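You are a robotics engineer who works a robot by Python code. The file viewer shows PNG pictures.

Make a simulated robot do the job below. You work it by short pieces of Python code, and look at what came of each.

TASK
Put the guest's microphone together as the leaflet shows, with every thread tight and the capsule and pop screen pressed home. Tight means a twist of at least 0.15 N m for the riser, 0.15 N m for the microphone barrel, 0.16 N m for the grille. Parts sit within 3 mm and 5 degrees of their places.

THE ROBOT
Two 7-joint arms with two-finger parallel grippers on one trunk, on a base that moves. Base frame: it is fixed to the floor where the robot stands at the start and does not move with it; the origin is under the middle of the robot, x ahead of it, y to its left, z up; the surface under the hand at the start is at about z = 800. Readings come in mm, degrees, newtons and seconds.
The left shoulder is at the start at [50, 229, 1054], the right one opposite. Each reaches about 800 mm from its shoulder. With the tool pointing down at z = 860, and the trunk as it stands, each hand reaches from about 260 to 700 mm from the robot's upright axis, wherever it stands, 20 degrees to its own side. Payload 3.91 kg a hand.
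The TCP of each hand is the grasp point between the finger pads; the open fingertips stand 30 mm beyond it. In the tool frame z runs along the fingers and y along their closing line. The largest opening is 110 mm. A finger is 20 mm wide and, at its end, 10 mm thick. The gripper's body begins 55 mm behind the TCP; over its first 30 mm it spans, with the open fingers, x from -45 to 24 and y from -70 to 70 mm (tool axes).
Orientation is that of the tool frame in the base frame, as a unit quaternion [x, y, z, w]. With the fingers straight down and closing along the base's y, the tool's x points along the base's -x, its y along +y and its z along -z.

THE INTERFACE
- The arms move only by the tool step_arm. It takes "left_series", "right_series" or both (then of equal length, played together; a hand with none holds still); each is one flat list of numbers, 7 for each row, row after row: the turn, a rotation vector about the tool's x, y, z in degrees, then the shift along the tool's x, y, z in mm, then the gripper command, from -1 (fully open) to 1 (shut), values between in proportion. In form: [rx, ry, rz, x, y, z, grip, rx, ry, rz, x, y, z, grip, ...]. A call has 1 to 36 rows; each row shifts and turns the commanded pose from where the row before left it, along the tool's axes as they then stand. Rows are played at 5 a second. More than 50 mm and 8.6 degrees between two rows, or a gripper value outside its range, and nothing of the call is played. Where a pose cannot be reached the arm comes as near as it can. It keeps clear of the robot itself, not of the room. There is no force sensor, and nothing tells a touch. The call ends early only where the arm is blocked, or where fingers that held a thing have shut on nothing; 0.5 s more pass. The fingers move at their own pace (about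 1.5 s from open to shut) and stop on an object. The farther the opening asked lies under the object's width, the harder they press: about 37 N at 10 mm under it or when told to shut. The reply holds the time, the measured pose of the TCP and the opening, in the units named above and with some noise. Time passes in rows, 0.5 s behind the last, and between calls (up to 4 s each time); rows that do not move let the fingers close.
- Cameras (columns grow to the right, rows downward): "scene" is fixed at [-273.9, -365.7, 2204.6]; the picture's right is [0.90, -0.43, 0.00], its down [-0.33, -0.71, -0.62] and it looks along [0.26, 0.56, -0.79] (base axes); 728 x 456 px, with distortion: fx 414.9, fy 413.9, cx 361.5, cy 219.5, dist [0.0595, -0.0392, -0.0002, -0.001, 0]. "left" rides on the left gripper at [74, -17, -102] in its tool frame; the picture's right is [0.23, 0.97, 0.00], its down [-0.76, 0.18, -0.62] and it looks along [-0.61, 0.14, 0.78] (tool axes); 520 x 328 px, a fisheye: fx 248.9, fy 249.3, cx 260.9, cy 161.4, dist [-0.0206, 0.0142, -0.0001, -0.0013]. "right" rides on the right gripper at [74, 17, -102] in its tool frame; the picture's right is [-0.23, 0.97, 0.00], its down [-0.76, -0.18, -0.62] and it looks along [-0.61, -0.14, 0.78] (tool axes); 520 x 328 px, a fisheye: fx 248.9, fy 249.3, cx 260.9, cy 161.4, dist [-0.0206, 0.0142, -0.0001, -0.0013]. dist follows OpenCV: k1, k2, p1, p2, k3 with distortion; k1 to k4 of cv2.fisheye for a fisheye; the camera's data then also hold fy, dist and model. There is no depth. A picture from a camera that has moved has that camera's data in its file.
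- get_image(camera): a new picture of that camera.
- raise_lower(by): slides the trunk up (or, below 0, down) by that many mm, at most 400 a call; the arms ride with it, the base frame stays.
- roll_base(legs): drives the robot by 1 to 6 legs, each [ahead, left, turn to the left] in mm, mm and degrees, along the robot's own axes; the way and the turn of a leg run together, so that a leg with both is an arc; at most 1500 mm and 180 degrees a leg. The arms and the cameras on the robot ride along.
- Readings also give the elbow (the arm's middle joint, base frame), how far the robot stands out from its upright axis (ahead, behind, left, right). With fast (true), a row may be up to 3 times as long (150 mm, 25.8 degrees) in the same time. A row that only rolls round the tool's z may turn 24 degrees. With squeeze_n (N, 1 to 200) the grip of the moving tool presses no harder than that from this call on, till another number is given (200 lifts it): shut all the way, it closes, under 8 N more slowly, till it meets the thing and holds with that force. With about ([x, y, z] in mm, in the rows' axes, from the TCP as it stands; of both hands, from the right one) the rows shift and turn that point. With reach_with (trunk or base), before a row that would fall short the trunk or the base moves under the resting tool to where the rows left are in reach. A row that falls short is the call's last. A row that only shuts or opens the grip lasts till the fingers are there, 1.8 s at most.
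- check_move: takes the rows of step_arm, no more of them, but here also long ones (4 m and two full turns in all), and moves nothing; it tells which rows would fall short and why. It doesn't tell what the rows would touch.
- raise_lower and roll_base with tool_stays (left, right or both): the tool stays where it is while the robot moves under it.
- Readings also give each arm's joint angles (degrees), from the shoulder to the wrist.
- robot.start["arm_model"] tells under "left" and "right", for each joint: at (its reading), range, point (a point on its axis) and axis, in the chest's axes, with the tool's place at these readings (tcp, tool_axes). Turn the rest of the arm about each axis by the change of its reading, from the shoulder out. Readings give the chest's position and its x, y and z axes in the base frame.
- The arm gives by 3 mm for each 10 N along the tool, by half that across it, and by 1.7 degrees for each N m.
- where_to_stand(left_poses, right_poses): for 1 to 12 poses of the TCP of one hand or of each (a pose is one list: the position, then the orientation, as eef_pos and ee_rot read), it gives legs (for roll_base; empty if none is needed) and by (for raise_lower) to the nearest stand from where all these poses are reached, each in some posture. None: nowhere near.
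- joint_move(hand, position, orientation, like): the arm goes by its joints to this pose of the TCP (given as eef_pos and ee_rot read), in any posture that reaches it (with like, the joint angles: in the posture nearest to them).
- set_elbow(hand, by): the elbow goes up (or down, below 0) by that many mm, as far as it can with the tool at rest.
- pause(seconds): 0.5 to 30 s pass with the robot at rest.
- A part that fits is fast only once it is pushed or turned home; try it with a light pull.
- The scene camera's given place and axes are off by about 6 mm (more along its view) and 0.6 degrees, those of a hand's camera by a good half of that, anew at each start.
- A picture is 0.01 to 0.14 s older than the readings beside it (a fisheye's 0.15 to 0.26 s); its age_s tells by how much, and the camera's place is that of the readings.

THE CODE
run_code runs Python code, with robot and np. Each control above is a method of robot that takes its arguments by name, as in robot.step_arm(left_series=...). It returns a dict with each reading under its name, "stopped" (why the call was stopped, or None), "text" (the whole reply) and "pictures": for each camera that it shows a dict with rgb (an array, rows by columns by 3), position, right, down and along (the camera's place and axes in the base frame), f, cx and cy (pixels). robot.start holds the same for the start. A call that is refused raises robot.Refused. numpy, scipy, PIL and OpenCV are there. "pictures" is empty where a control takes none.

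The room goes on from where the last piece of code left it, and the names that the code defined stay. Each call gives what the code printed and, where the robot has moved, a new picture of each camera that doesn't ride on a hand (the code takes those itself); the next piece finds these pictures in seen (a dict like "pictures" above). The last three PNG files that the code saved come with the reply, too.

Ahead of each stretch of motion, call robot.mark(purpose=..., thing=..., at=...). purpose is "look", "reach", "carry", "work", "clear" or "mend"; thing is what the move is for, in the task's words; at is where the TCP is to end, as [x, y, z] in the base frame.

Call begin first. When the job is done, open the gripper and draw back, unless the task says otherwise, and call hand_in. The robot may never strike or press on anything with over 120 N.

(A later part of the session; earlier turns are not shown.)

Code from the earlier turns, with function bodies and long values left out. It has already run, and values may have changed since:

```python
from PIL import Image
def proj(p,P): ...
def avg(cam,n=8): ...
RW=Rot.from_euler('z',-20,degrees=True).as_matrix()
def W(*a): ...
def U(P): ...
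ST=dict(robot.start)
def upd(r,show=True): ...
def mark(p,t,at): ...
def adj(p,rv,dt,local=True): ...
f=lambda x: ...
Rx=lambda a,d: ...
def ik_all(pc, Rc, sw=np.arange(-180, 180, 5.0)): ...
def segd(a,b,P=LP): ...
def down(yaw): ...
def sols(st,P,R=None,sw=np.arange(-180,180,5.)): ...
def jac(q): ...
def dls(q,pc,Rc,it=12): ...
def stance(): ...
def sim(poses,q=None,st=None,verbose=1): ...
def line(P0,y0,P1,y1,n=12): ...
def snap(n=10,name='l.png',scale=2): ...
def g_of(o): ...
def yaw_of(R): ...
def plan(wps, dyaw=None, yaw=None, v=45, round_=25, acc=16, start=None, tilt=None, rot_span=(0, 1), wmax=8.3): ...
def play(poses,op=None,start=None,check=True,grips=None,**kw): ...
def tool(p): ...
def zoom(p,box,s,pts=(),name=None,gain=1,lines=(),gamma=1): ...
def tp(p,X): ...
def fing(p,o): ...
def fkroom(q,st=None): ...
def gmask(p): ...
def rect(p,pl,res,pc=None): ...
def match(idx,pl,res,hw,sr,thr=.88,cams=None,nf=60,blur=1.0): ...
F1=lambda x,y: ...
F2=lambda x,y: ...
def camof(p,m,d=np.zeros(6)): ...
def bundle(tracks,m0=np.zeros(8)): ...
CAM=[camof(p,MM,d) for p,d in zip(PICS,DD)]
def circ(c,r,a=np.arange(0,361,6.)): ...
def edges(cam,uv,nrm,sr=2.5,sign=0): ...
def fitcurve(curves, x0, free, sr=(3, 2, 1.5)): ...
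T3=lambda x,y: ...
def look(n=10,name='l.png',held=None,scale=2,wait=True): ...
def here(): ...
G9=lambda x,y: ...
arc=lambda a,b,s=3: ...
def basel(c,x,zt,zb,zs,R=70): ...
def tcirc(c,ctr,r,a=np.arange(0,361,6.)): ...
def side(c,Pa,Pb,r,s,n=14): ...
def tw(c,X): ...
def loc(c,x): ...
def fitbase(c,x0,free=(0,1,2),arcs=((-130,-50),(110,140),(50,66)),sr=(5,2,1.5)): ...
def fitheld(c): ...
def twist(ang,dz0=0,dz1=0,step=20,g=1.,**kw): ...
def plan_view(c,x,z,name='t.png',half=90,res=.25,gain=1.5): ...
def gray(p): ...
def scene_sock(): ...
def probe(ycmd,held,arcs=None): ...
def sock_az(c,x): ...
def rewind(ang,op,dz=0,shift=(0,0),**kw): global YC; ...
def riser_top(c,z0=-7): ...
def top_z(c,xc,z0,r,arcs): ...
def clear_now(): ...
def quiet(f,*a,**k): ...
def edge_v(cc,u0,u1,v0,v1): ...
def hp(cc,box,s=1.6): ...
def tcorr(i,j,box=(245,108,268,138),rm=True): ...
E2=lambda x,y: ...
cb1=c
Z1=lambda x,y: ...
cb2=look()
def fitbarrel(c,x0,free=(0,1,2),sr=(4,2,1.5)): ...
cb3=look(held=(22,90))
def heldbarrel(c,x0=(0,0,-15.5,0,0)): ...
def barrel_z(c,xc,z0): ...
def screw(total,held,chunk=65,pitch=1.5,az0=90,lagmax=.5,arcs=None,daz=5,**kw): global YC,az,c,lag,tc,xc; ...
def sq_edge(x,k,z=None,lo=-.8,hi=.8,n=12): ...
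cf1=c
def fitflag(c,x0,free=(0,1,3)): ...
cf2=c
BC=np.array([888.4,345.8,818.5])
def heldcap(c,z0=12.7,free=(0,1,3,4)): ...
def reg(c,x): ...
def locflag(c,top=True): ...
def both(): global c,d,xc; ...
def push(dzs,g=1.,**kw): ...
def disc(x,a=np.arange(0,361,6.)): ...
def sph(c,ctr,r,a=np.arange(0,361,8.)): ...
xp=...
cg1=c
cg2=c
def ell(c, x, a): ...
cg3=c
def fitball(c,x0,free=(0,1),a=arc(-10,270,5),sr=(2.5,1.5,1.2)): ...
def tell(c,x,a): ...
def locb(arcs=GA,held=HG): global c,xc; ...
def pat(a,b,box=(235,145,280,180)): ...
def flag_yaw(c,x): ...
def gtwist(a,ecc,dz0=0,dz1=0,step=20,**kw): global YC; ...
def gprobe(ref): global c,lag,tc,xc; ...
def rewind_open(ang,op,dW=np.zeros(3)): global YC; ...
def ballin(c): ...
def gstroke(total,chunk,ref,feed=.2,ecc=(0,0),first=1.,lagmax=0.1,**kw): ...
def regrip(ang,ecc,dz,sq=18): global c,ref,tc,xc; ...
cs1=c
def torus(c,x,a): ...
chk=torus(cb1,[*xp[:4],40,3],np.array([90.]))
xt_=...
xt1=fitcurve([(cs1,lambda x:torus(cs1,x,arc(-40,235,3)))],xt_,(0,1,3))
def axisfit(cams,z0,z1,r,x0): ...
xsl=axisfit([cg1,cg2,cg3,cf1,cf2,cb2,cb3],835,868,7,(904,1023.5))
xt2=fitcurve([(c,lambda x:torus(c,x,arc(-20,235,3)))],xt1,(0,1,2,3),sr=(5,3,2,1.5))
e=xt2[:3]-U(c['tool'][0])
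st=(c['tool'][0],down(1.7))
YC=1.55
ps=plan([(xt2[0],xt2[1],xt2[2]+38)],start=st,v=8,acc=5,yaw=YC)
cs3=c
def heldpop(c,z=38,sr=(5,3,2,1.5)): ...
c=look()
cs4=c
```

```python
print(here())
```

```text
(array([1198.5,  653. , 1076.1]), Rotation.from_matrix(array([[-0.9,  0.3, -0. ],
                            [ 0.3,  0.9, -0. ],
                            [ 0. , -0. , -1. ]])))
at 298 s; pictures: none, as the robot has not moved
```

```python
s=avg('scene',10); zoom(s,(380,60,700,300),3,name='s.png',gain=1.2)
c=look(wait=False)
t,R=c['tool']; print(U(t))
SK=BC[:2]+54*np.array([np.cos(np.radians(62.5)),np.sin(np.radians(62.5))]); print(SK)
ps=plan([(903,1005,1100),(915,460,1100),(913.3,394.5,1092)],start=(t,R),yaw=-27.5,v=42,acc=12,rot_span=(0.1,0.8))
for p,r in ps: print(U(p).round(1),round(yaw_of(r),1))
sim(ps)
```

```text
pic 146 tool [ 902.9 1023.5 1076.1] yaw 1.13 tilt [-0.26, 0.06] eef [ 902.  1023.5 1076.8] fk [ 903.2 1023.9 1075.1] op 5.2
[ 902.9 1023.5 1076.1]
[913.3 393.7]
[ 903.  1013.8 1084.3] 1.1
[ 903.3  992.  1095.7] 1.1
[ 904.1  952.9 1099.9] -0.0
[ 905.1  911.9 1100. ] -2.6
[ 906.   870.8 1100. ] -5.3
[ 906.9  829.7 1100. ] -7.9
[ 907.8  788.6 1100. ] -10.5
[ 908.7  747.5 1100. ] -13.1
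[ 909.6  706.4 1100. ] -15.8
[ 910.5  665.3 1100. ] -18.4
[ 911.4  624.2 1100. ] -21.0
[ 912.3  583.1 1100. ] -23.6
[ 913.2  542.  1100. ] -26.2
[ 914.1  500.9 1099.9] -27.5
[ 914.5  459.8 1098.8] -27.5
[ 914.1  427.1 1095.9] -27.5
[ 913.6  405.4 1093.3] -27.5
[ 913.3  394.5 1092. ] -27.5
sim end [ 913.3  394.5 1092. ] q [105.4 -10.7 103.8  89.9  74.6  79.5 136.1] elbow [ 624.   329.2 1331.3] minclear 118 maxstep 10.5 err 0.1
at 298 s; pictures: s.png, l.png
```

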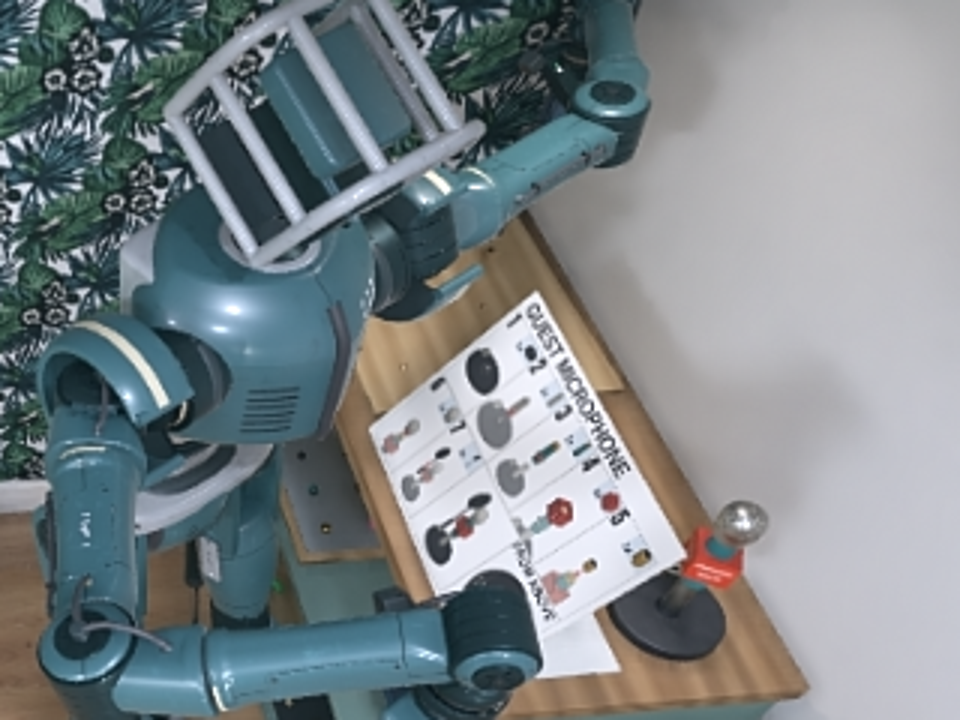

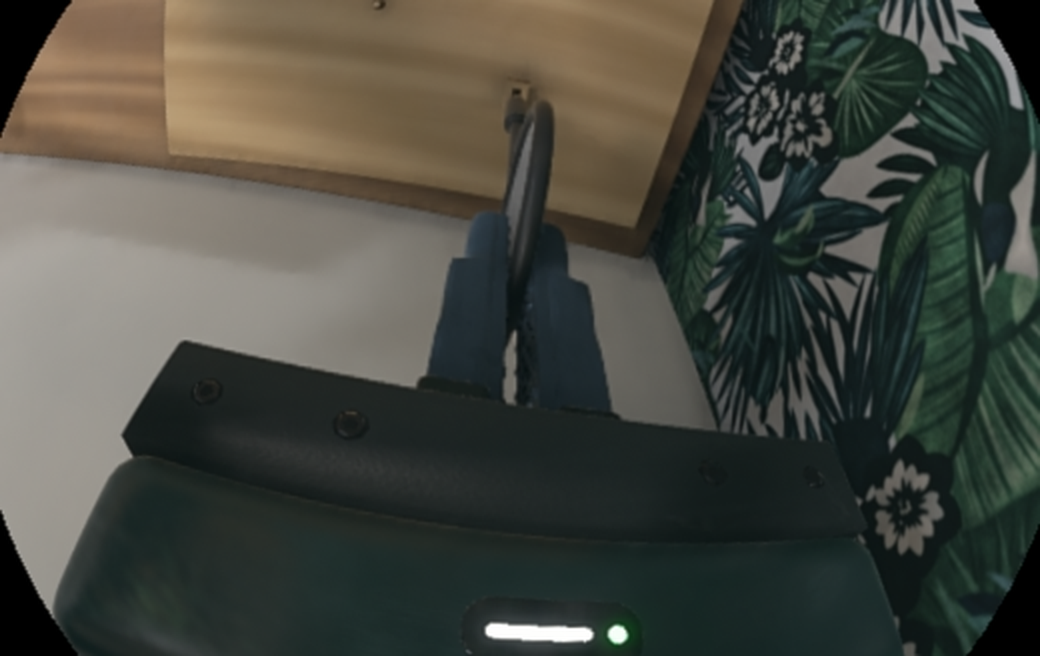

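```python
mark('carry','pop screen',W(913.3,393.6,1048))
ps=plan([(903,1005,1098),(915,460,1098),(913.3,393.5,1080)],start=(t,R),yaw=-27.5,v=42,acc=12,rot_span=(0.1,0.8))
sim(ps)
r=play(ps,start=(t,R),grips=[1.]*len(ps))
c=look()
zoom(c,(180,0,340,110),6,name='z.png',gain=1.8)
```

```text
sim end [ 913.3  393.5 1080. ] q [104.7 -10.5 105.2  89.9  75.2  78.  136.1] elbow [ 625.4  328.8 1327.5] minclear 112 maxstep 10.5 err 0.1
t 302.5 stopped None | L tcp room [ 918.1  391.1 1076.1] open 5.2 q [103.2, -9.9, 104.2, 88.5, 76.4, 78.6, 136.5] elbow [ 627.1  330.  1320.9] | base room [280.8 529.5] -59.5 chest [ 281.4  532.  1252.8] out [527.0, 295.0, 537.0, 503.0]
  rows 18 miss [ 4.8 -2.4 -3.9] [ 0.1 -0.   0.1]
pic 147 tool [ 918.   392.9 1075.6] yaw -27.26 tilt [0.07, -0.09] eef [ 918.3  391.6 1076.1] fk [ 917.5  392.2 1074.5] op 5.2
at 303 s; pictures: scene, l.png, z.png
```

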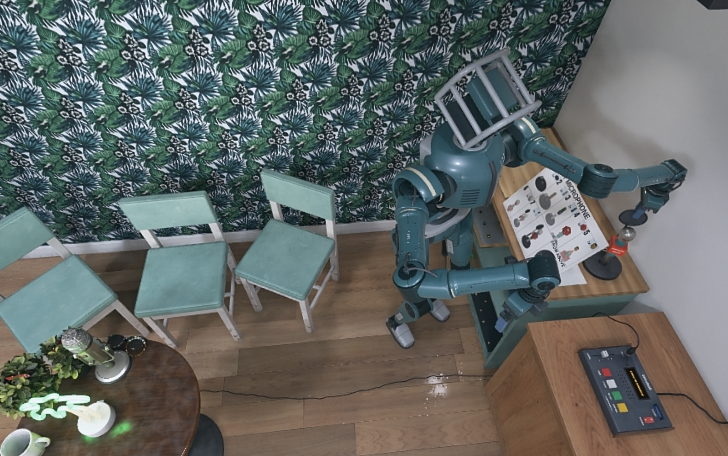

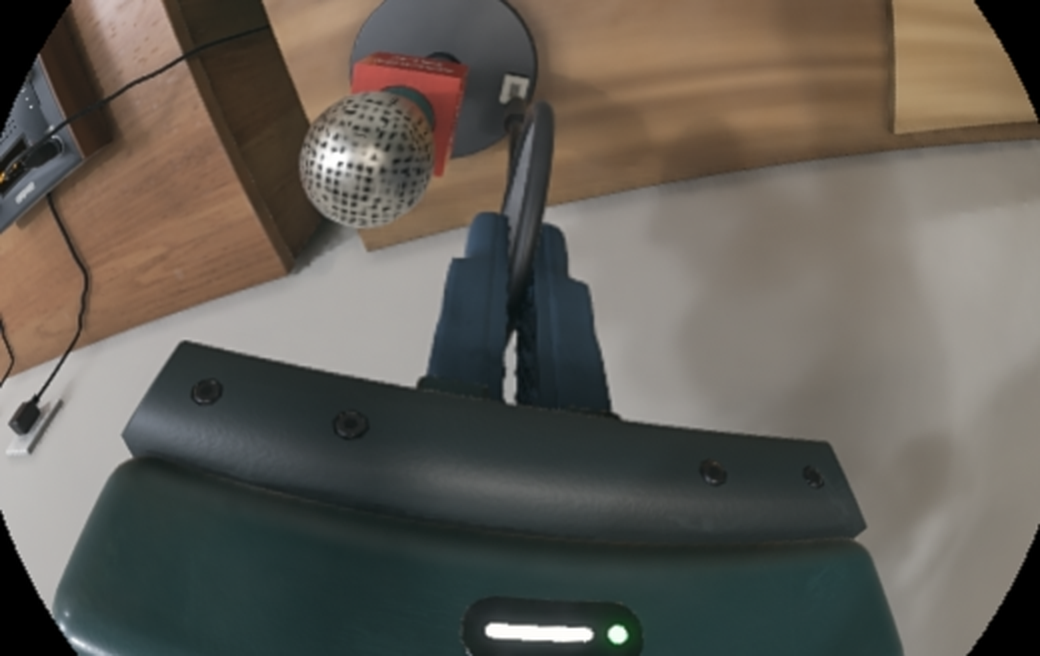

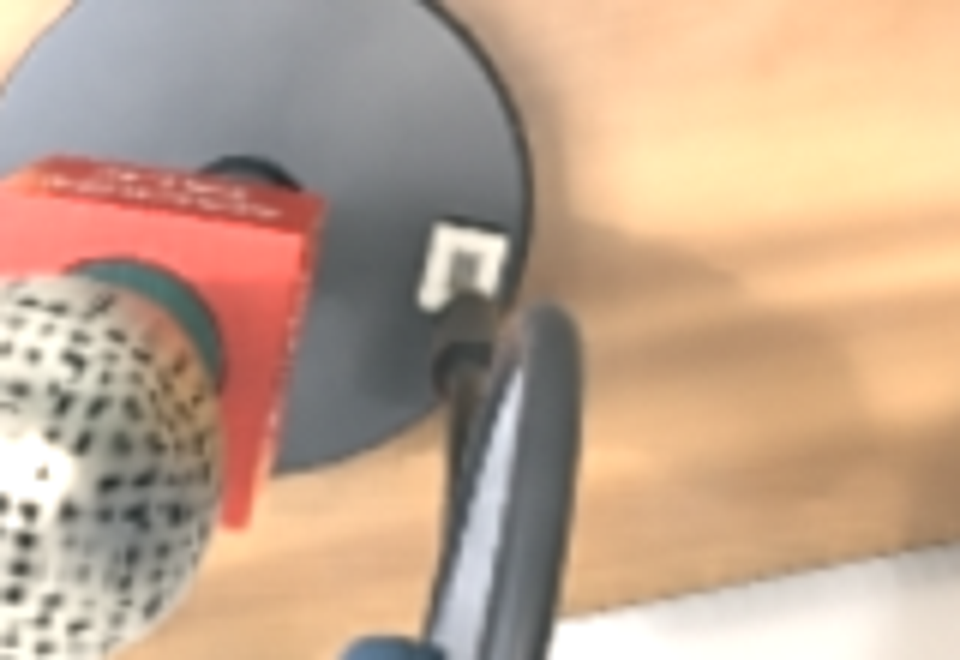

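```python
c=look(n=30,wait=False)
xc=fitbase(c,[*BC,69.1,802],arcs=((-145,-105),(85,140),(5,40)),sr=(8,4,2,1.5))
tt,RR=loc(c,xc); print(sock_az(c,xc))
def rect(ctr,yaw,a,b):
    y=np.radians(yaw); e1=np.array([np.cos(y),np.sin(y),0]); e2=np.array([-np.sin(y),np.cos(y),0]); ctr=np.array(ctr,float)
    return np.array([W(ctr+i*a*e1+j*b*e2) for i,j in ((-1,-1),(1,-1),(1,1),(-1,1),(-1,-1))])
sk=np.r_[xc[:2]+54*np.array([np.cos(np.radians(62.5)),np.sin(np.radians(62.5))]),xc[2]+18.2]
L=[proj(c,circ(xc[:3],xc[3],np.arange(0,361,3.))),proj(c,rect(sk,-27.5,5,3.25)),proj(c,rect(sk,-27.5,10.5,8.5)),proj(c,tcirc(c,[0.7,-.5,211.5],7)),proj(c,tcirc(c,[0.7,-.5,167],7))]
a=zoom(c,(235,25,280,80),14,gain=2.0,lines=L); b=zoom(c,(235,25,280,80),14,gain=2.0)
Image.fromarray(np.hstack([a,b])).save('z.png')
zoom(c,(165,0,285,90),8,name='z2.png',gain=1.8,lines=L[:1])
print('socket in tool',c['tool'][1].inv().apply(W(sk)-c['tool'][0]))
heldpop(c)
```

```text
pic 148 tool [ 918.   392.9 1075.6] yaw -27.26 tilt [0.07, -0.09] eef [ 918.3  391.6 1076.1] fk [ 917.5  392.2 1074.5] op 5.2
fit [886.76, 344.65, 818.98, 69.1, 802.0] n 42 med 0.11
tool by base [ 919.6  394.  1075.1]
(None, 23)
socket in tool [  5.7  -3.6 238.4]
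fit [917.69, 394.07, 1035.17, -25.95, 39.85, 2.69] n 30 med 0.12
  ring in tool [ 0.9  0.8 40.4] 1.3
at 303 s; pictures: l.png, z.png, z2.png
```

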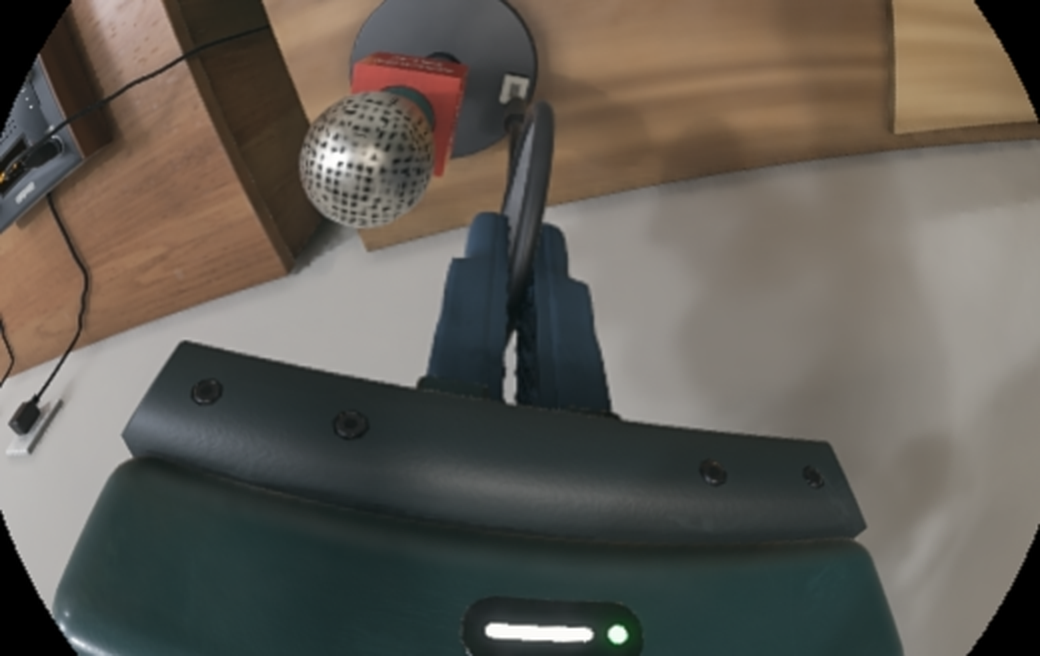

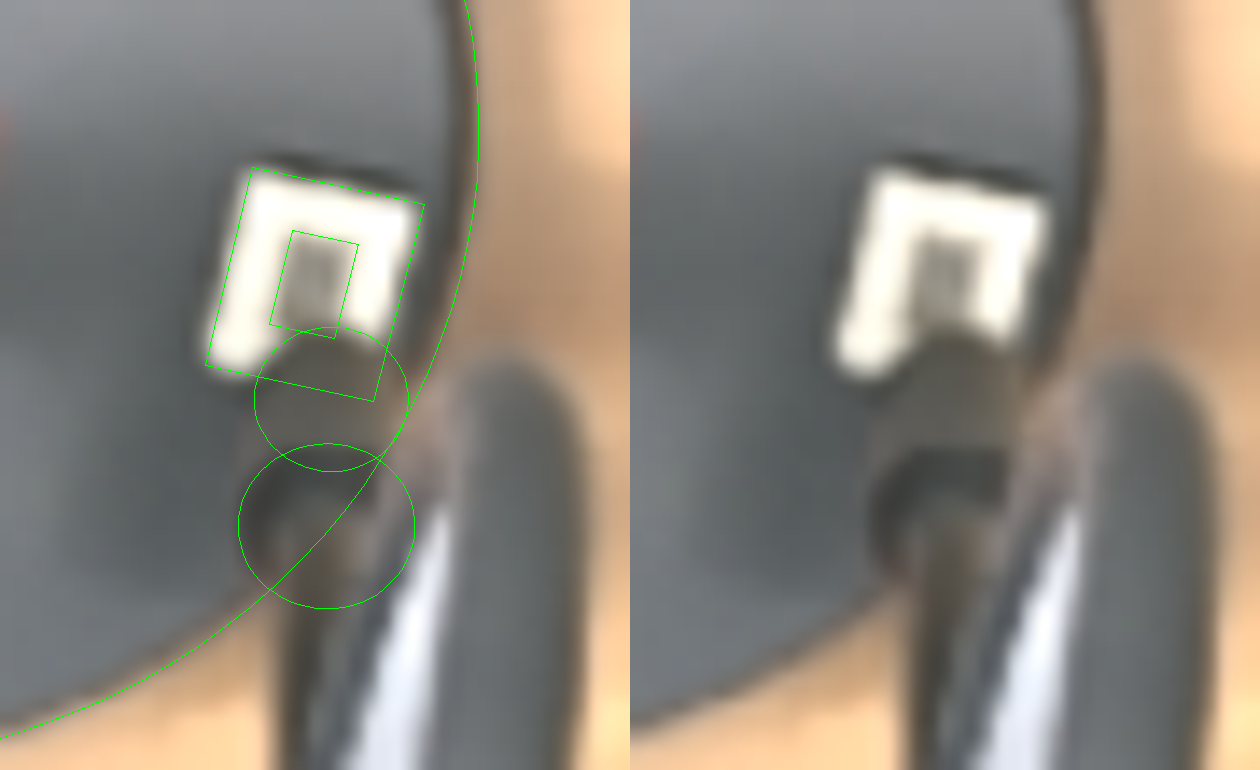

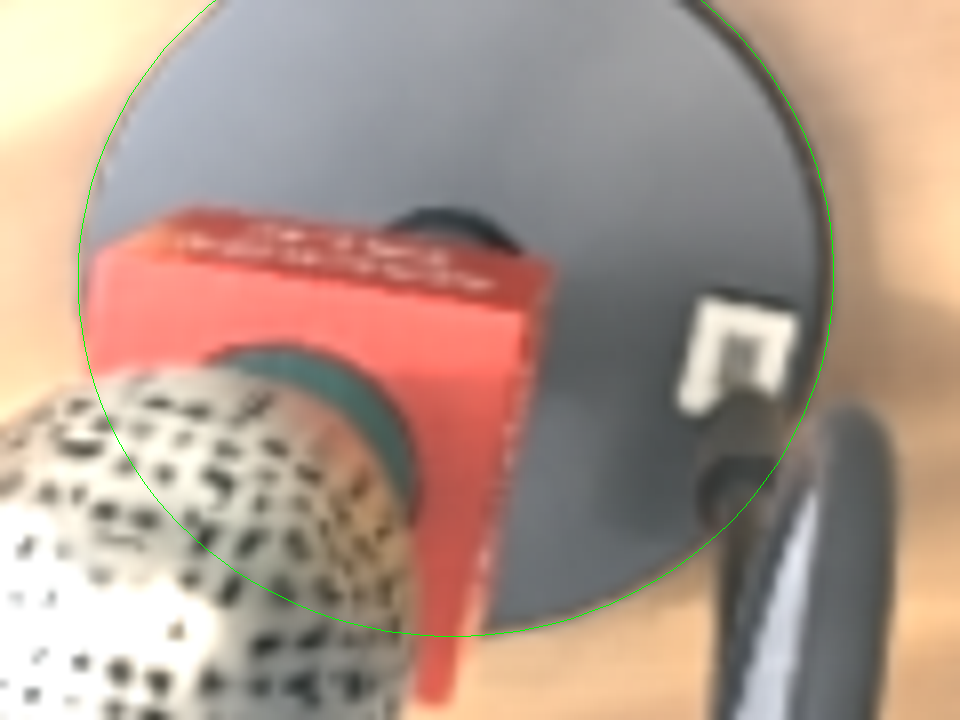

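```python
def rect_edge(x,k,a,b,lo=-.7,hi=.7,n=9):
    y=np.radians(x[3]); e1=np.array([np.cos(y),np.sin(y),0]); e2=np.array([-np.sin(y),np.cos(y),0]); ctr=np.array(x[:3],float); t=np.linspace(lo,hi,n)[:,None]
    P={0:ctr-a*e1+t*b*e2,1:ctr+b*e2+t*a*e1,2:ctr+a*e1+t*b*e2,3:ctr-b*e2+t*a*e1}[k]
    return P@RW.T
xs=fitcurve([(c,lambda x:rect_edge(x,0,x[4],x[5])),(c,lambda x:rect_edge(x,3,x[4],x[5])),(c,lambda x:rect_edge(x,1,x[4],x[5],-.7,.2)),(c,lambda x:rect_edge(x,2,x[4],x[5],-.8,-.6,4)),
             (c,lambda x:rect_edge(x,0,x[6],x[7],-.4,.4,5)),(c,lambda x:rect_edge(x,3,x[6],x[7],-.6,.6)),(c,lambda x:rect_edge(x,1,x[6],x[7],-.6,.6))],[*sk,-27.5,10.5,8.5,5,3.25],(0,1,3,4,5,6,7),sr=(1.5,1.2))
def intool(c,P): return c['tool'][1].inv().apply(W(np.array(P,float))-c['tool'][0])
print('socket in tool',intool(c,xs[:3]))
for r_ in (6,6.5,7):
  xsl=fitcurve([(c,lambda x:tcirc(c,x[:3],x[3],np.arange(-70,25,6.)))],[.5,-1.2,211.5,r_],(0,1),sr=(1.5,1.2))
xsl=fitcurve([(c,lambda x:tcirc(c,x[:3],x[3],np.arange(-70,25,6.)))],[.5,-1.2,211.5,7],(0,1,3),sr=(1.5,1.2))
L=[proj(c,rect(xs[:3],xs[3],*xs[4:6])),proj(c,rect(xs[:3],xs[3],*xs[6:8])),proj(c,tcirc(c,xsl[:3],xsl[3]))]
c0=CAM[146]
a=zoom(c,(245,32,272,72),16,gain=1.6,lines=L); b=zoom(c0,(245,32,272,72),16,gain=2.0,lines=[proj(c0,tcirc(c0,xsl[:3],xsl[3])),proj(c0,tcirc(c0,[.6,-.7,167],xsl[3]))]);d=zoom(c0,(245,32,272,72),16,gain=2.0)
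Image.fromarray(np.hstack([a,b,d])).save('z.png')
```

```text
fit [911.68, 392.27, 837.18, -25.7, 10.33, 8.26, 4.98, 3.29] n 54 med 0.08
socket in tool [  5.5  -3.9 238.4]
fit [1.76, -1.02, 211.5, 6.0] n 16 med 0.1
fit [1.22, -0.86, 211.5, 6.5] n 16 med 0.1
fit [0.68, -0.68, 211.5, 7.0] n 16 med 0.1
fit [1.21, -0.96, 211.5, 6.46] n 16 med 0.11
at 303 s; pictures: z.png
```

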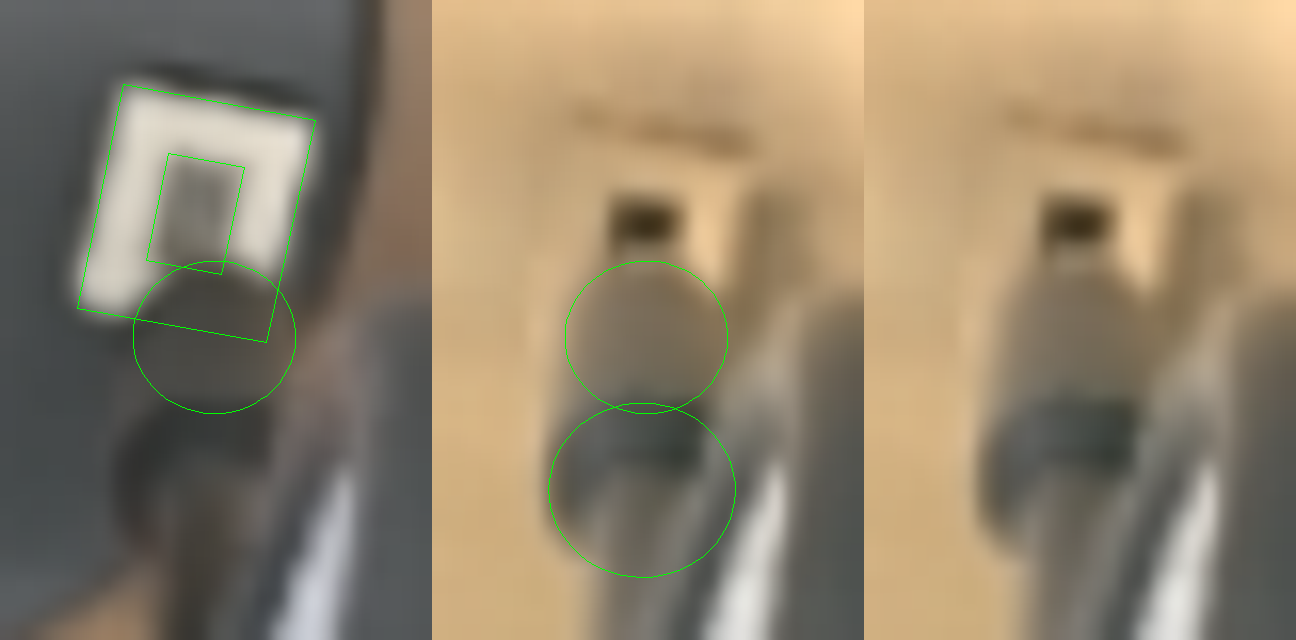

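```python
def tmove(steps,g=1.,**kw): return upd(robot.step_arm(left_series=[float(x) for s_ in steps for x in (0,0,0,*s_,g)],**kw))
def sockfit(c,x0):
    xs=fitcurve([(c,lambda x:rect_edge(x,0,x[4],x[5])),(c,lambda x:rect_edge(x,3,x[4],x[5],-.7,.3)),(c,lambda x:rect_edge(x,1,x[4],x[5],-.7,0))],x0,(0,1),sr=(2.5,1.5,1.2))
    print('socket in tool',intool(c,xs[:3]).round(2).tolist()); return xs
xs0=xs.copy(); print(sockfit(c,xs0))
tmove([(3.0,-2.0,3),(1.6,-1.1,3.5)])
c=look(n=20)
xc=fitbase(c,[*BC,69.1,802],arcs=((-145,-105),(85,140),(5,40)),sr=(8,4,2,1.5))
x0=xs0.copy(); x0[:3]=xs0[:3]+xc[:3]-np.array([886.76,344.65,818.98])
xs=sockfit(c,x0)
xsl=fitcurve([(c,lambda x:tcirc(c,x[:3],x[3],np.arange(-75,-30,5.))),(c,lambda x:tcirc(c,x[:3],x[3],np.arange(25,65,5.)))],[.9,-.8,211.5,6.8],(0,1),sr=(1.5,1.2))
L=[proj(c,rect(xs[:3],xs[3],*xs[4:6])),proj(c,rect(xs[:3],xs[3],*xs[6:8])),proj(c,tcirc(c,xsl[:3],xsl[3]))]
Image.fromarray(np.hstack([zoom(c,(243,32,275,72),16,gain=1.6,lines=L),zoom(c,(243,32,275,72),16,gain=1.6)])).save('z.png')
```

```text
fit [911.65, 392.14, 837.18, -25.7, 10.33, 8.26, 4.98, 3.29] n 27 med 0.1
socket in tool [5.51, -4.0, 238.41]
[911.7 392.1 837.2 -25.7  10.3   8.3   5.    3.3]
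t 303.7 stopped None | L tcp room [ 911.6  392.2 1072.4] open 5.2 q [103.5, -10.6, 105.5, 90.1, 76.4, 77.2, 136.0] elbow [ 623.6  327.  1318.7] | base room [280.7 529.5] -59.5 chest [ 281.4  531.9 1253.3] out [527.0, 295.0, 532.0, 503.0]
pic 149 tool [ 913.6  393.8 1071.4] yaw -27.39 tilt [0.02, -0.1] eef [ 911.6  392.2 1072.6] fk [ 912.1  392.9 1069.7] op 5.2
fit [888.19, 345.05, 819.79, 69.1, 802.0] n 45 med 0.11
fit [913.32, 392.58, 837.99, -25.7, 10.33, 8.26, 4.98, 3.29] n 27 med 0.11
socket in tool [0.0, -1.49, 233.43]
fit [0.62, -1.03, 211.5, 6.8] n 16 med 0.12
at 304 s; pictures: scene, l.png, z.png
```

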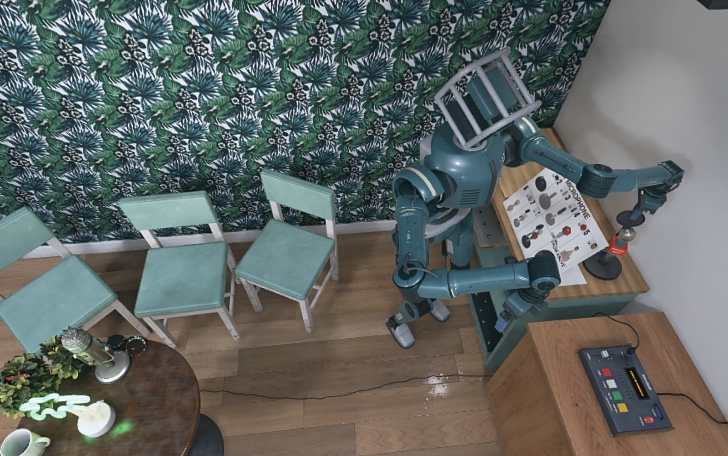

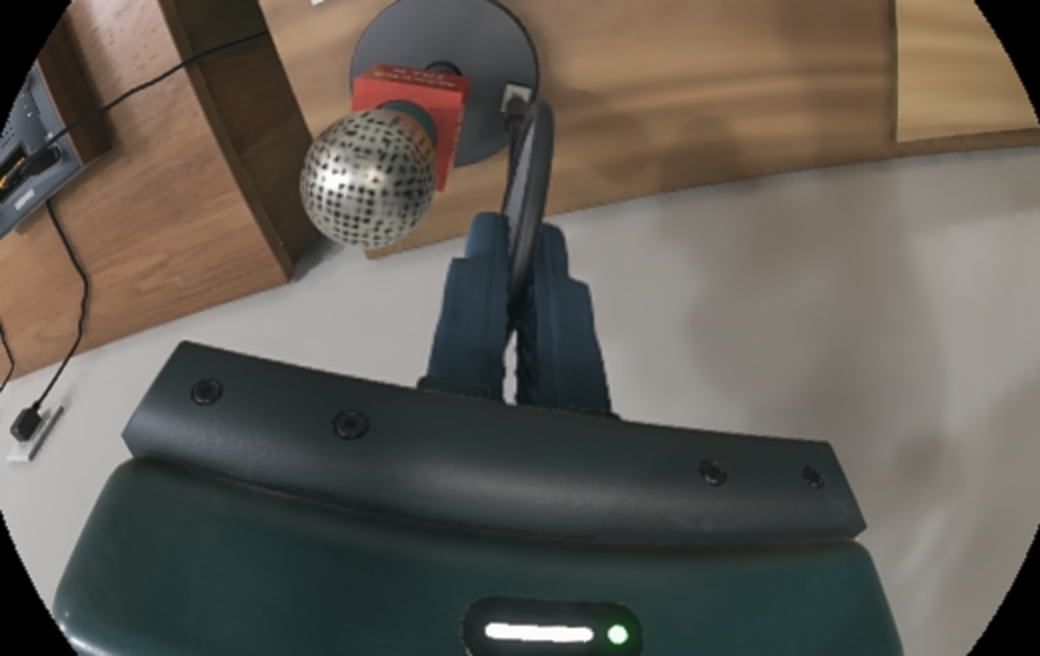

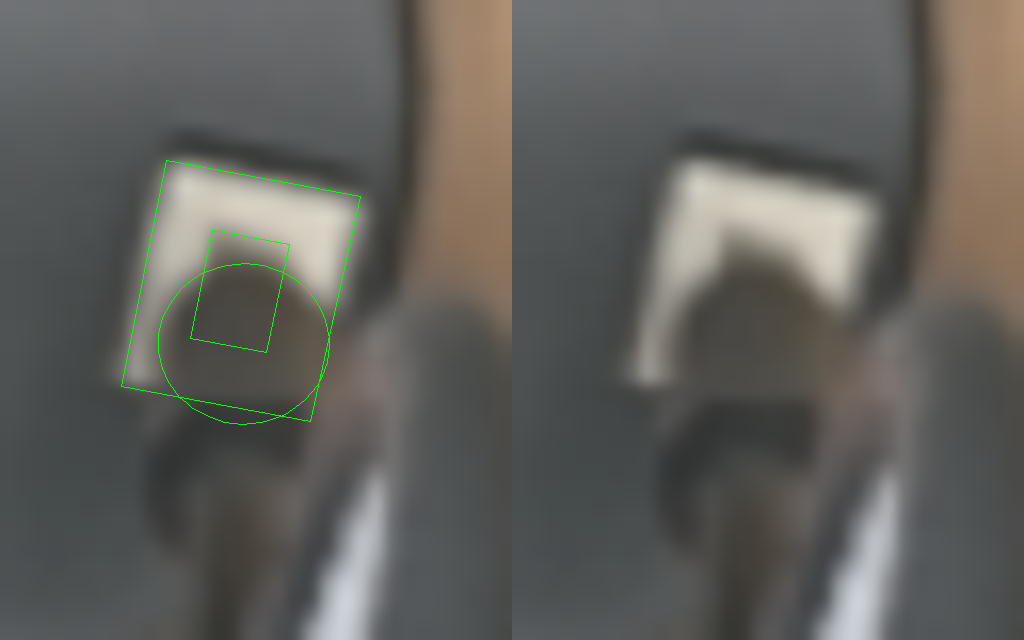

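```python
def chk(n=20):
    global c,xc,xs,xsl
    c=look(n=n)
    xc=fitbase(c,[*BC,69.1,802],arcs=((-145,-105),(85,150),(5,40)),sr=(8,4,2,1.5)); loc(c,xc)
    x0=xs0.copy(); x0[:3]=xs0[:3]+xc[:3]-np.array([886.76,344.65,818.98])
    xs=sockfit(c,x0)
    try: xsl=fitcurve([(c,lambda x:tcirc(c,x[:3],x[3],np.arange(-75,65,5.)))],[.9,-.8,211.5,6.8],(0,1),sr=(1.5,1.2))
    except Exception as e: print('sleeve fit failed')
    heldpop(c)
    L=[proj(c,rect(xs[:3],xs[3],*xs[4:6])),proj(c,rect(xs[:3],xs[3],*xs[6:8])),proj(c,tcirc(c,xsl[:3],xsl[3]))]
    Image.fromarray(np.hstack([zoom(c,(243,32,275,72),16,gain=1.6,lines=L),zoom(c,(243,32,275,72),16,gain=1.6)])).save('z.png')
tmove([(-.6,-.5,3.5),(0,0,4),(0,0,4),(0,0,4)])
chk()
```

```text
t 305.4 stopped None | L tcp room [ 911.3  391.4 1055.6] open 5.2 q [102.1, -10.9, 106.5, 90.7, 78.1, 75.5, 135.6] elbow [ 624.3  322.8 1313.3] | base room [280.8 529.5] -59.5 chest [ 282.8  532.9 1254. ] out [527.0, 295.0, 530.0, 503.0]
pic 150 tool [ 910.7  392.  1055.8] yaw -27.3 tilt [0.05, -0.6] eef [ 911.2  391.4 1055.6] fk [ 910.7  392.3 1054.2] op 5.2
fit [887.14, 344.53, 819.6, 69.1, 802.0] n 43 med 0.2
tool by base [ 911.9  393.3 1054.7]
fit [912.09, 392.01, 837.8, -25.7, 10.33, 8.26, 4.98, 3.29] n 25 med 0.12
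socket in tool [0.66, -0.56, 217.96]
fit [0.56, -0.82, 211.5, 6.8] n 28 med 0.08
fit [910.48, 393.19, 1015.85, -25.97, 39.85, 2.69] n 34 med 0.18
  ring in tool [ 1.   0.7 39.9] 1.33
at 306 s; pictures: scene, l.png, z.png
```

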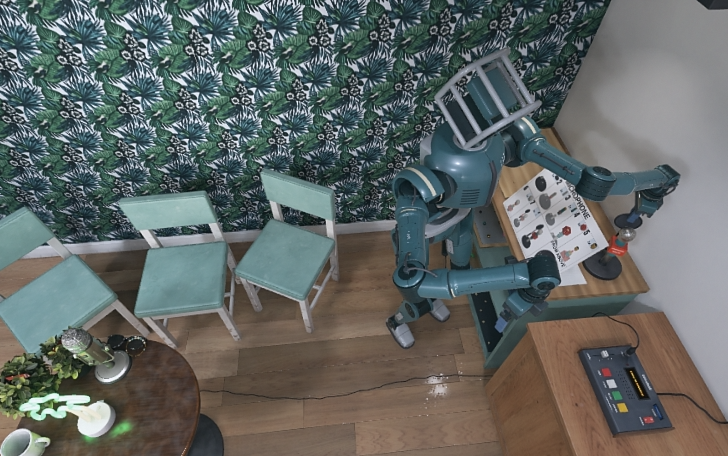

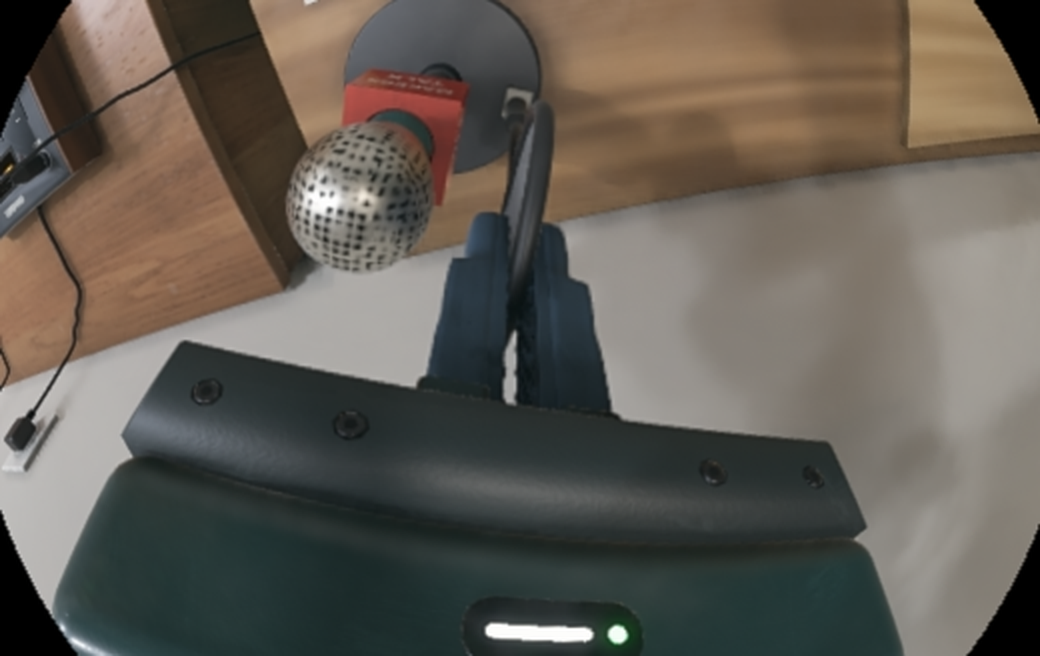

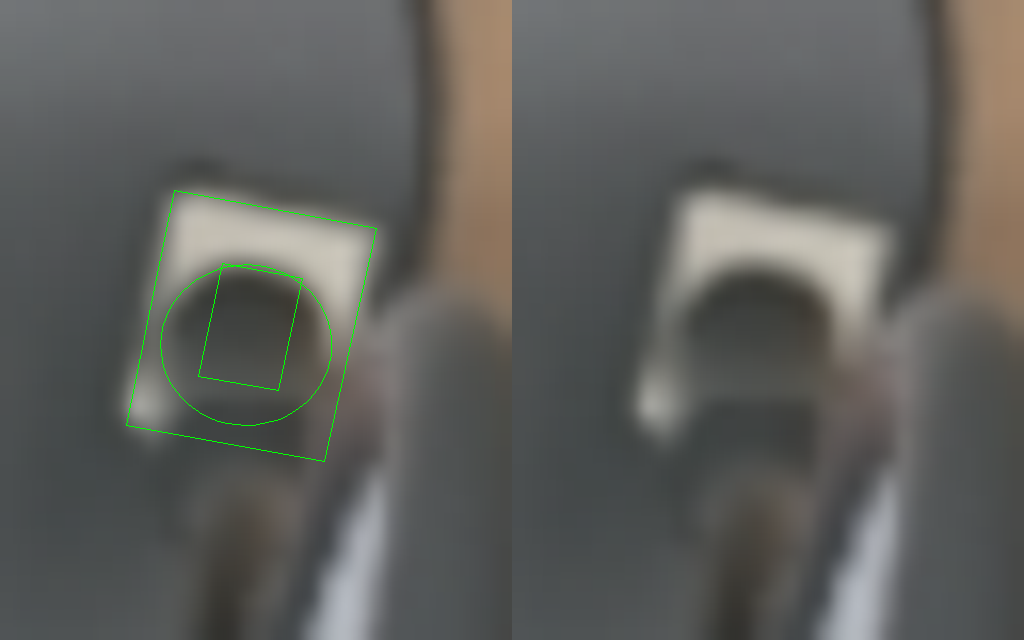

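```python
mark('work','pop screen',W(912.5,393.5,1048))
push([4,3.5,3,2,1.5,0])
chk()
```

```text
t 307.2 stopped None | L tcp room [ 911.   392.  1047.2] open 5.2 q [101.2, -10.7, 106.9, 90.5, 78.8, 74.9, 135.5] elbow [ 625.1  324.7 1312.6] | base room [280.8 529.5] -59.5 chest [ 282.1  533.1 1254.1] out [527.0, 295.0, 530.0, 504.0]
pic 151 tool [ 911.9  391.5 1048.1] yaw -27.28 tilt [0.03, -0.6] eef [ 911.   392.  1047.2] fk [ 910.9  393.1 1046.1] op 5.2
fit [887.86, 343.91, 819.03, 69.1, 802.0] n 46 med 0.15
tool by base [ 912.4  393.4 1047.5]
fit [912.9, 391.29, 837.23, -25.7, 10.33, 8.26, 4.98, 3.29] n 24 med 0.15
socket in tool [0.92, -0.86, 210.83]
fit [0.58, -0.79, 211.5, 6.8] n 28 med 0.09
fit [912.17, 392.6, 1007.27, -26.11, 39.85, 2.69] n 31 med 0.17
  ring in tool [ 0.6  0.9 40.8] 1.17
at 308 s; pictures: scene, l.png, z.png
```

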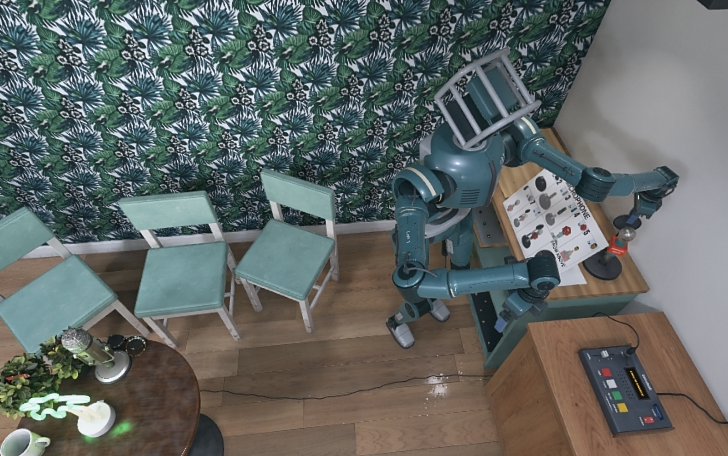

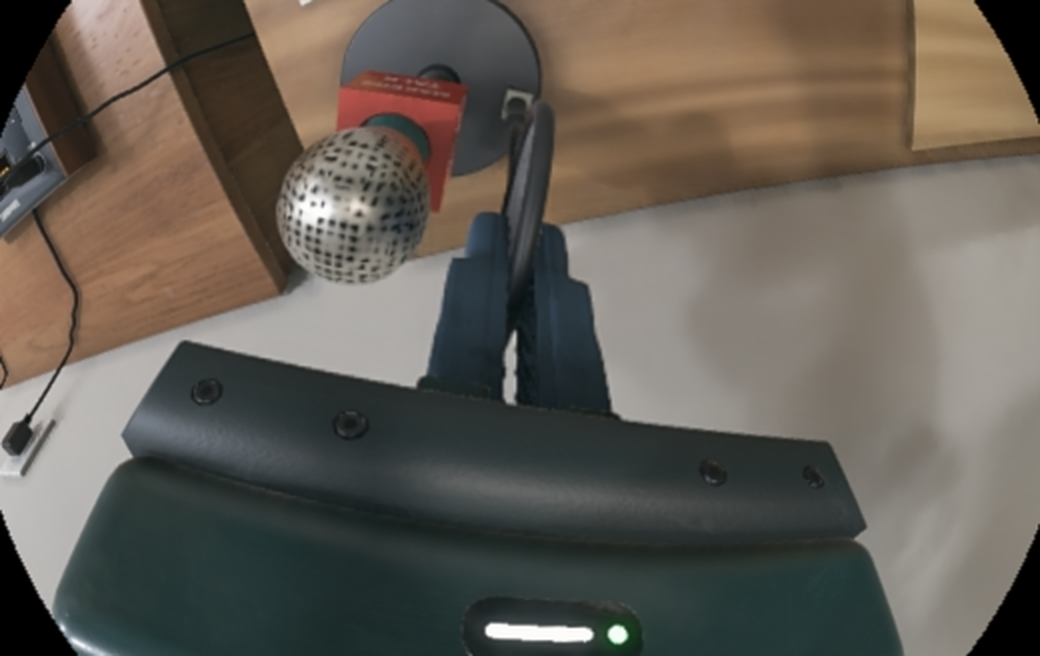

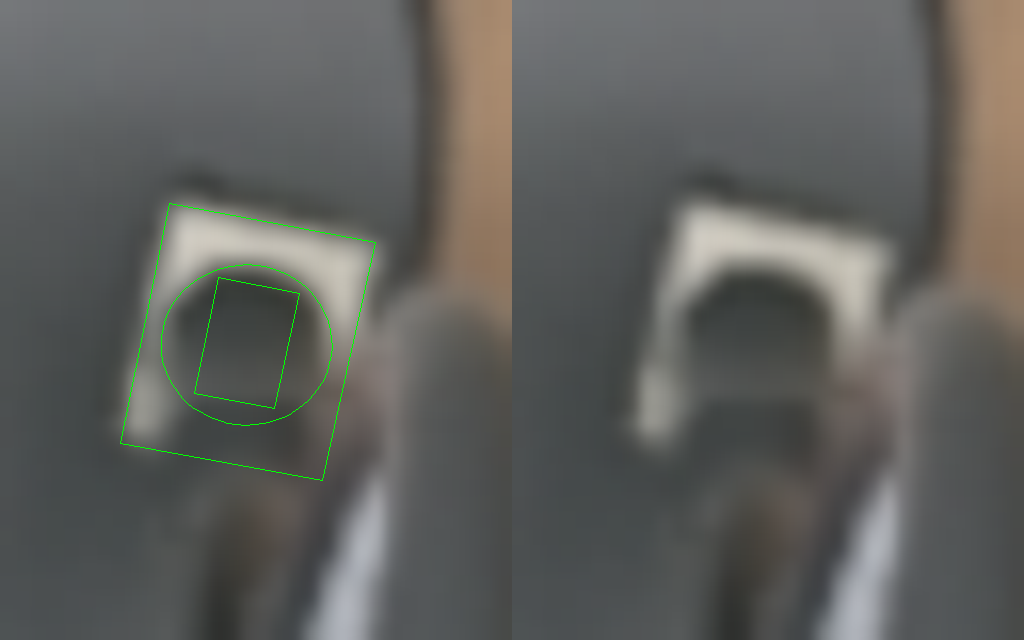

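```python
push([1.5,1.5,0])
chk()
```

```text
t 308.4 stopped None | L tcp room [ 911.   392.  1047.2] open 5.2 q [101.1, -10.6, 106.9, 90.3, 78.9, 74.9, 135.5] elbow [ 626.3  323.5 1310.2] | base room [280.7 529.5] -59.5 chest [ 281.1  533.  1255.1] out [526.0, 295.0, 530.0, 504.0]
pic 152 tool [ 911.9  391.6 1048. ] yaw -27.27 tilt [0.05, -0.61] eef [ 911.   392.  1047.2] fk [ 910.5  392.8 1046.6] op 5.2
fit [887.92, 343.97, 819.06, 69.1, 802.0] n 46 med 0.16
tool by base [ 912.4  393.4 1047.4]
fit [912.88, 391.28, 837.26, -25.7, 10.33, 8.26, 4.98, 3.29] n 23 med 0.11
socket in tool [0.93, -0.99, 210.71]
fit [0.59, -0.9, 211.5, 6.8] n 28 med 0.08
fit [912.07, 392.65, 1007.51, -26.06, 39.85, 2.69] n 30 med 0.18
  ring in tool [ 0.7  0.8 40.5] 1.21
at 309 s; pictures: scene, l.png, z.png
```

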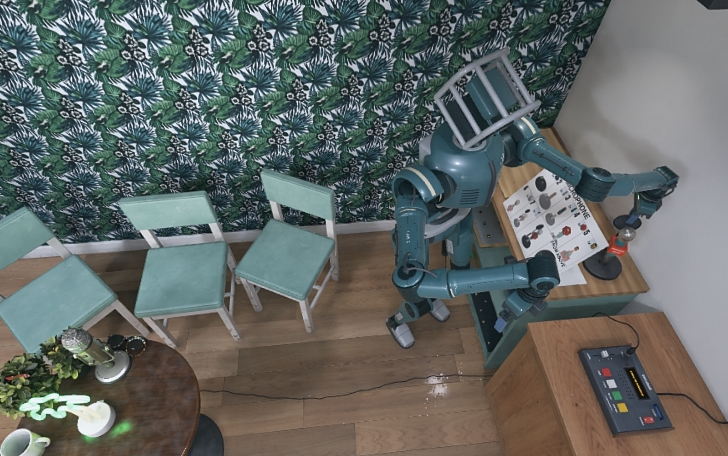

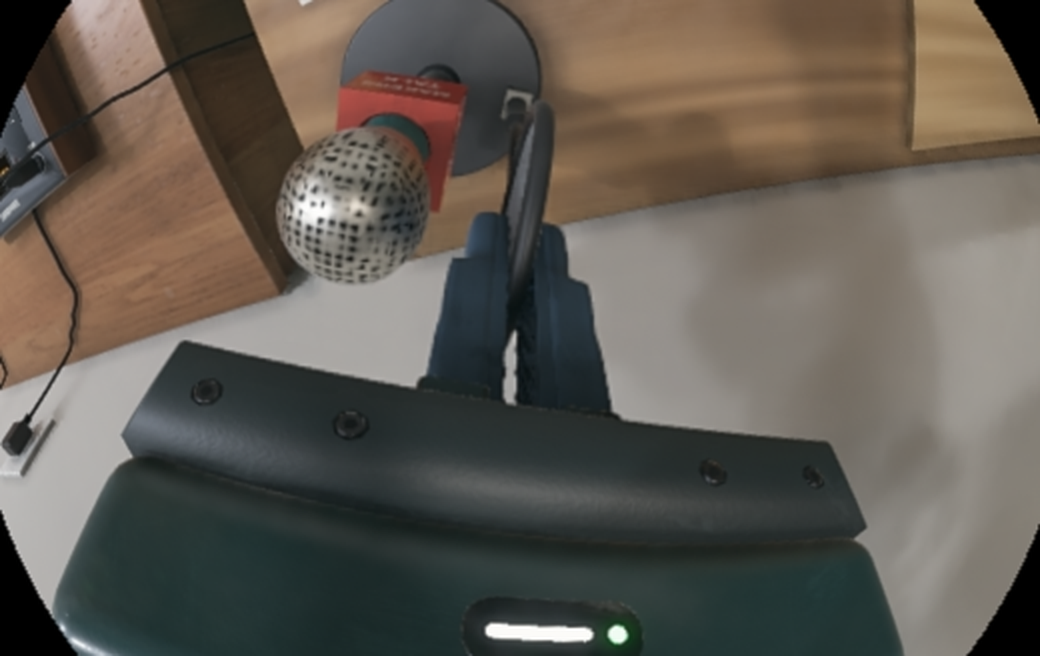

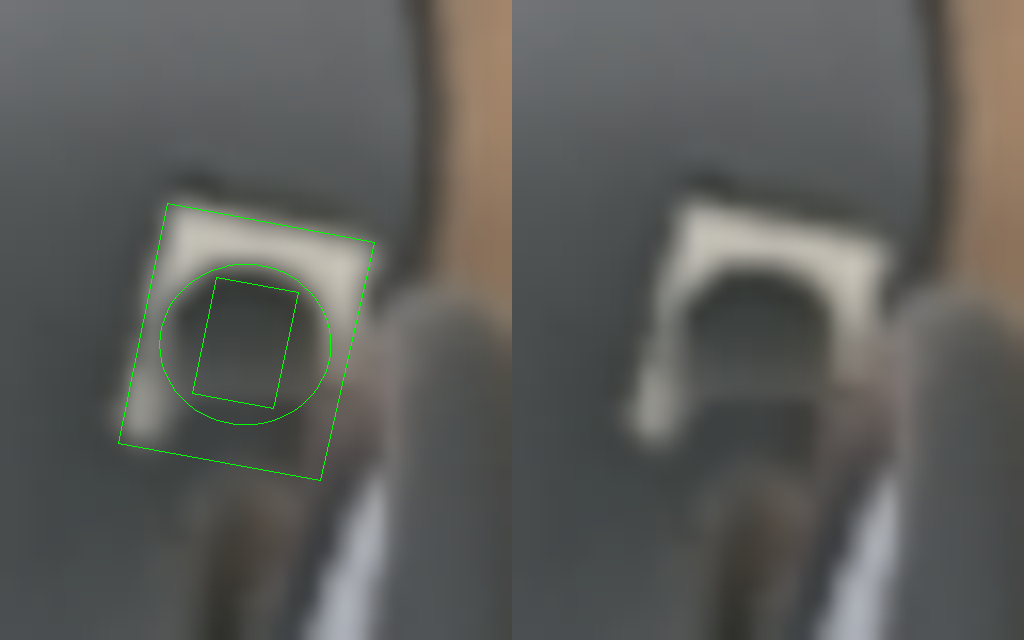

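```python
push([-4.5,-4.3])
push([0,0,0,0],squeeze_n=3)
chk()
```

```text
t 309.7 stopped None | L tcp room [ 911.3  392.  1047.2] open 5.2 q [101.3, -10.8, 106.8, 90.6, 78.8, 75.0, 135.4] elbow [ 625.4  320.7 1311.2] | base room [280.8 529.5] -59.5 chest [ 282.8  532.6 1254. ] out [527.0, 295.0, 530.0, 503.0]
t 310.6 stopped None | L tcp room [ 911.3  392.  1047.2] open 5.7 q [101.3, -10.6, 106.8, 90.3, 78.6, 75.4, 135.6] elbow [ 626.4  324.5 1310.9] | base room [280.8 529.5] -59.5 chest [ 282.9  532.7 1254.3] out [527.0, 295.0, 531.0, 503.0]
pic 153 tool [ 912.   391.5 1049. ] yaw -27.36 tilt [0.09, -0.08] eef [ 911.2  392.1 1047.2] fk [ 911.1  392.5 1047.8] op 5.7
fit [887.6, 343.52, 819.84, 69.1, 802.0] n 42 med 0.17
tool by base [ 912.8  393.8 1047.6]
fit [912.56, 390.98, 838.04, -25.7, 10.33, 8.26, 4.98, 3.29] n 24 med 0.15
socket in tool [-0.62, -0.64, 210.93]
fit [-0.92, -0.37, 211.5, 6.8] n 28 med 0.06
fit [909.3, 391.78, 1014.82, -27.53, 39.85, 2.69] n 37 med 0.2
  ring in tool [ 2.6 -1.1 34.1] -0.17
at 311 s; pictures: scene, l.png, z.png
```

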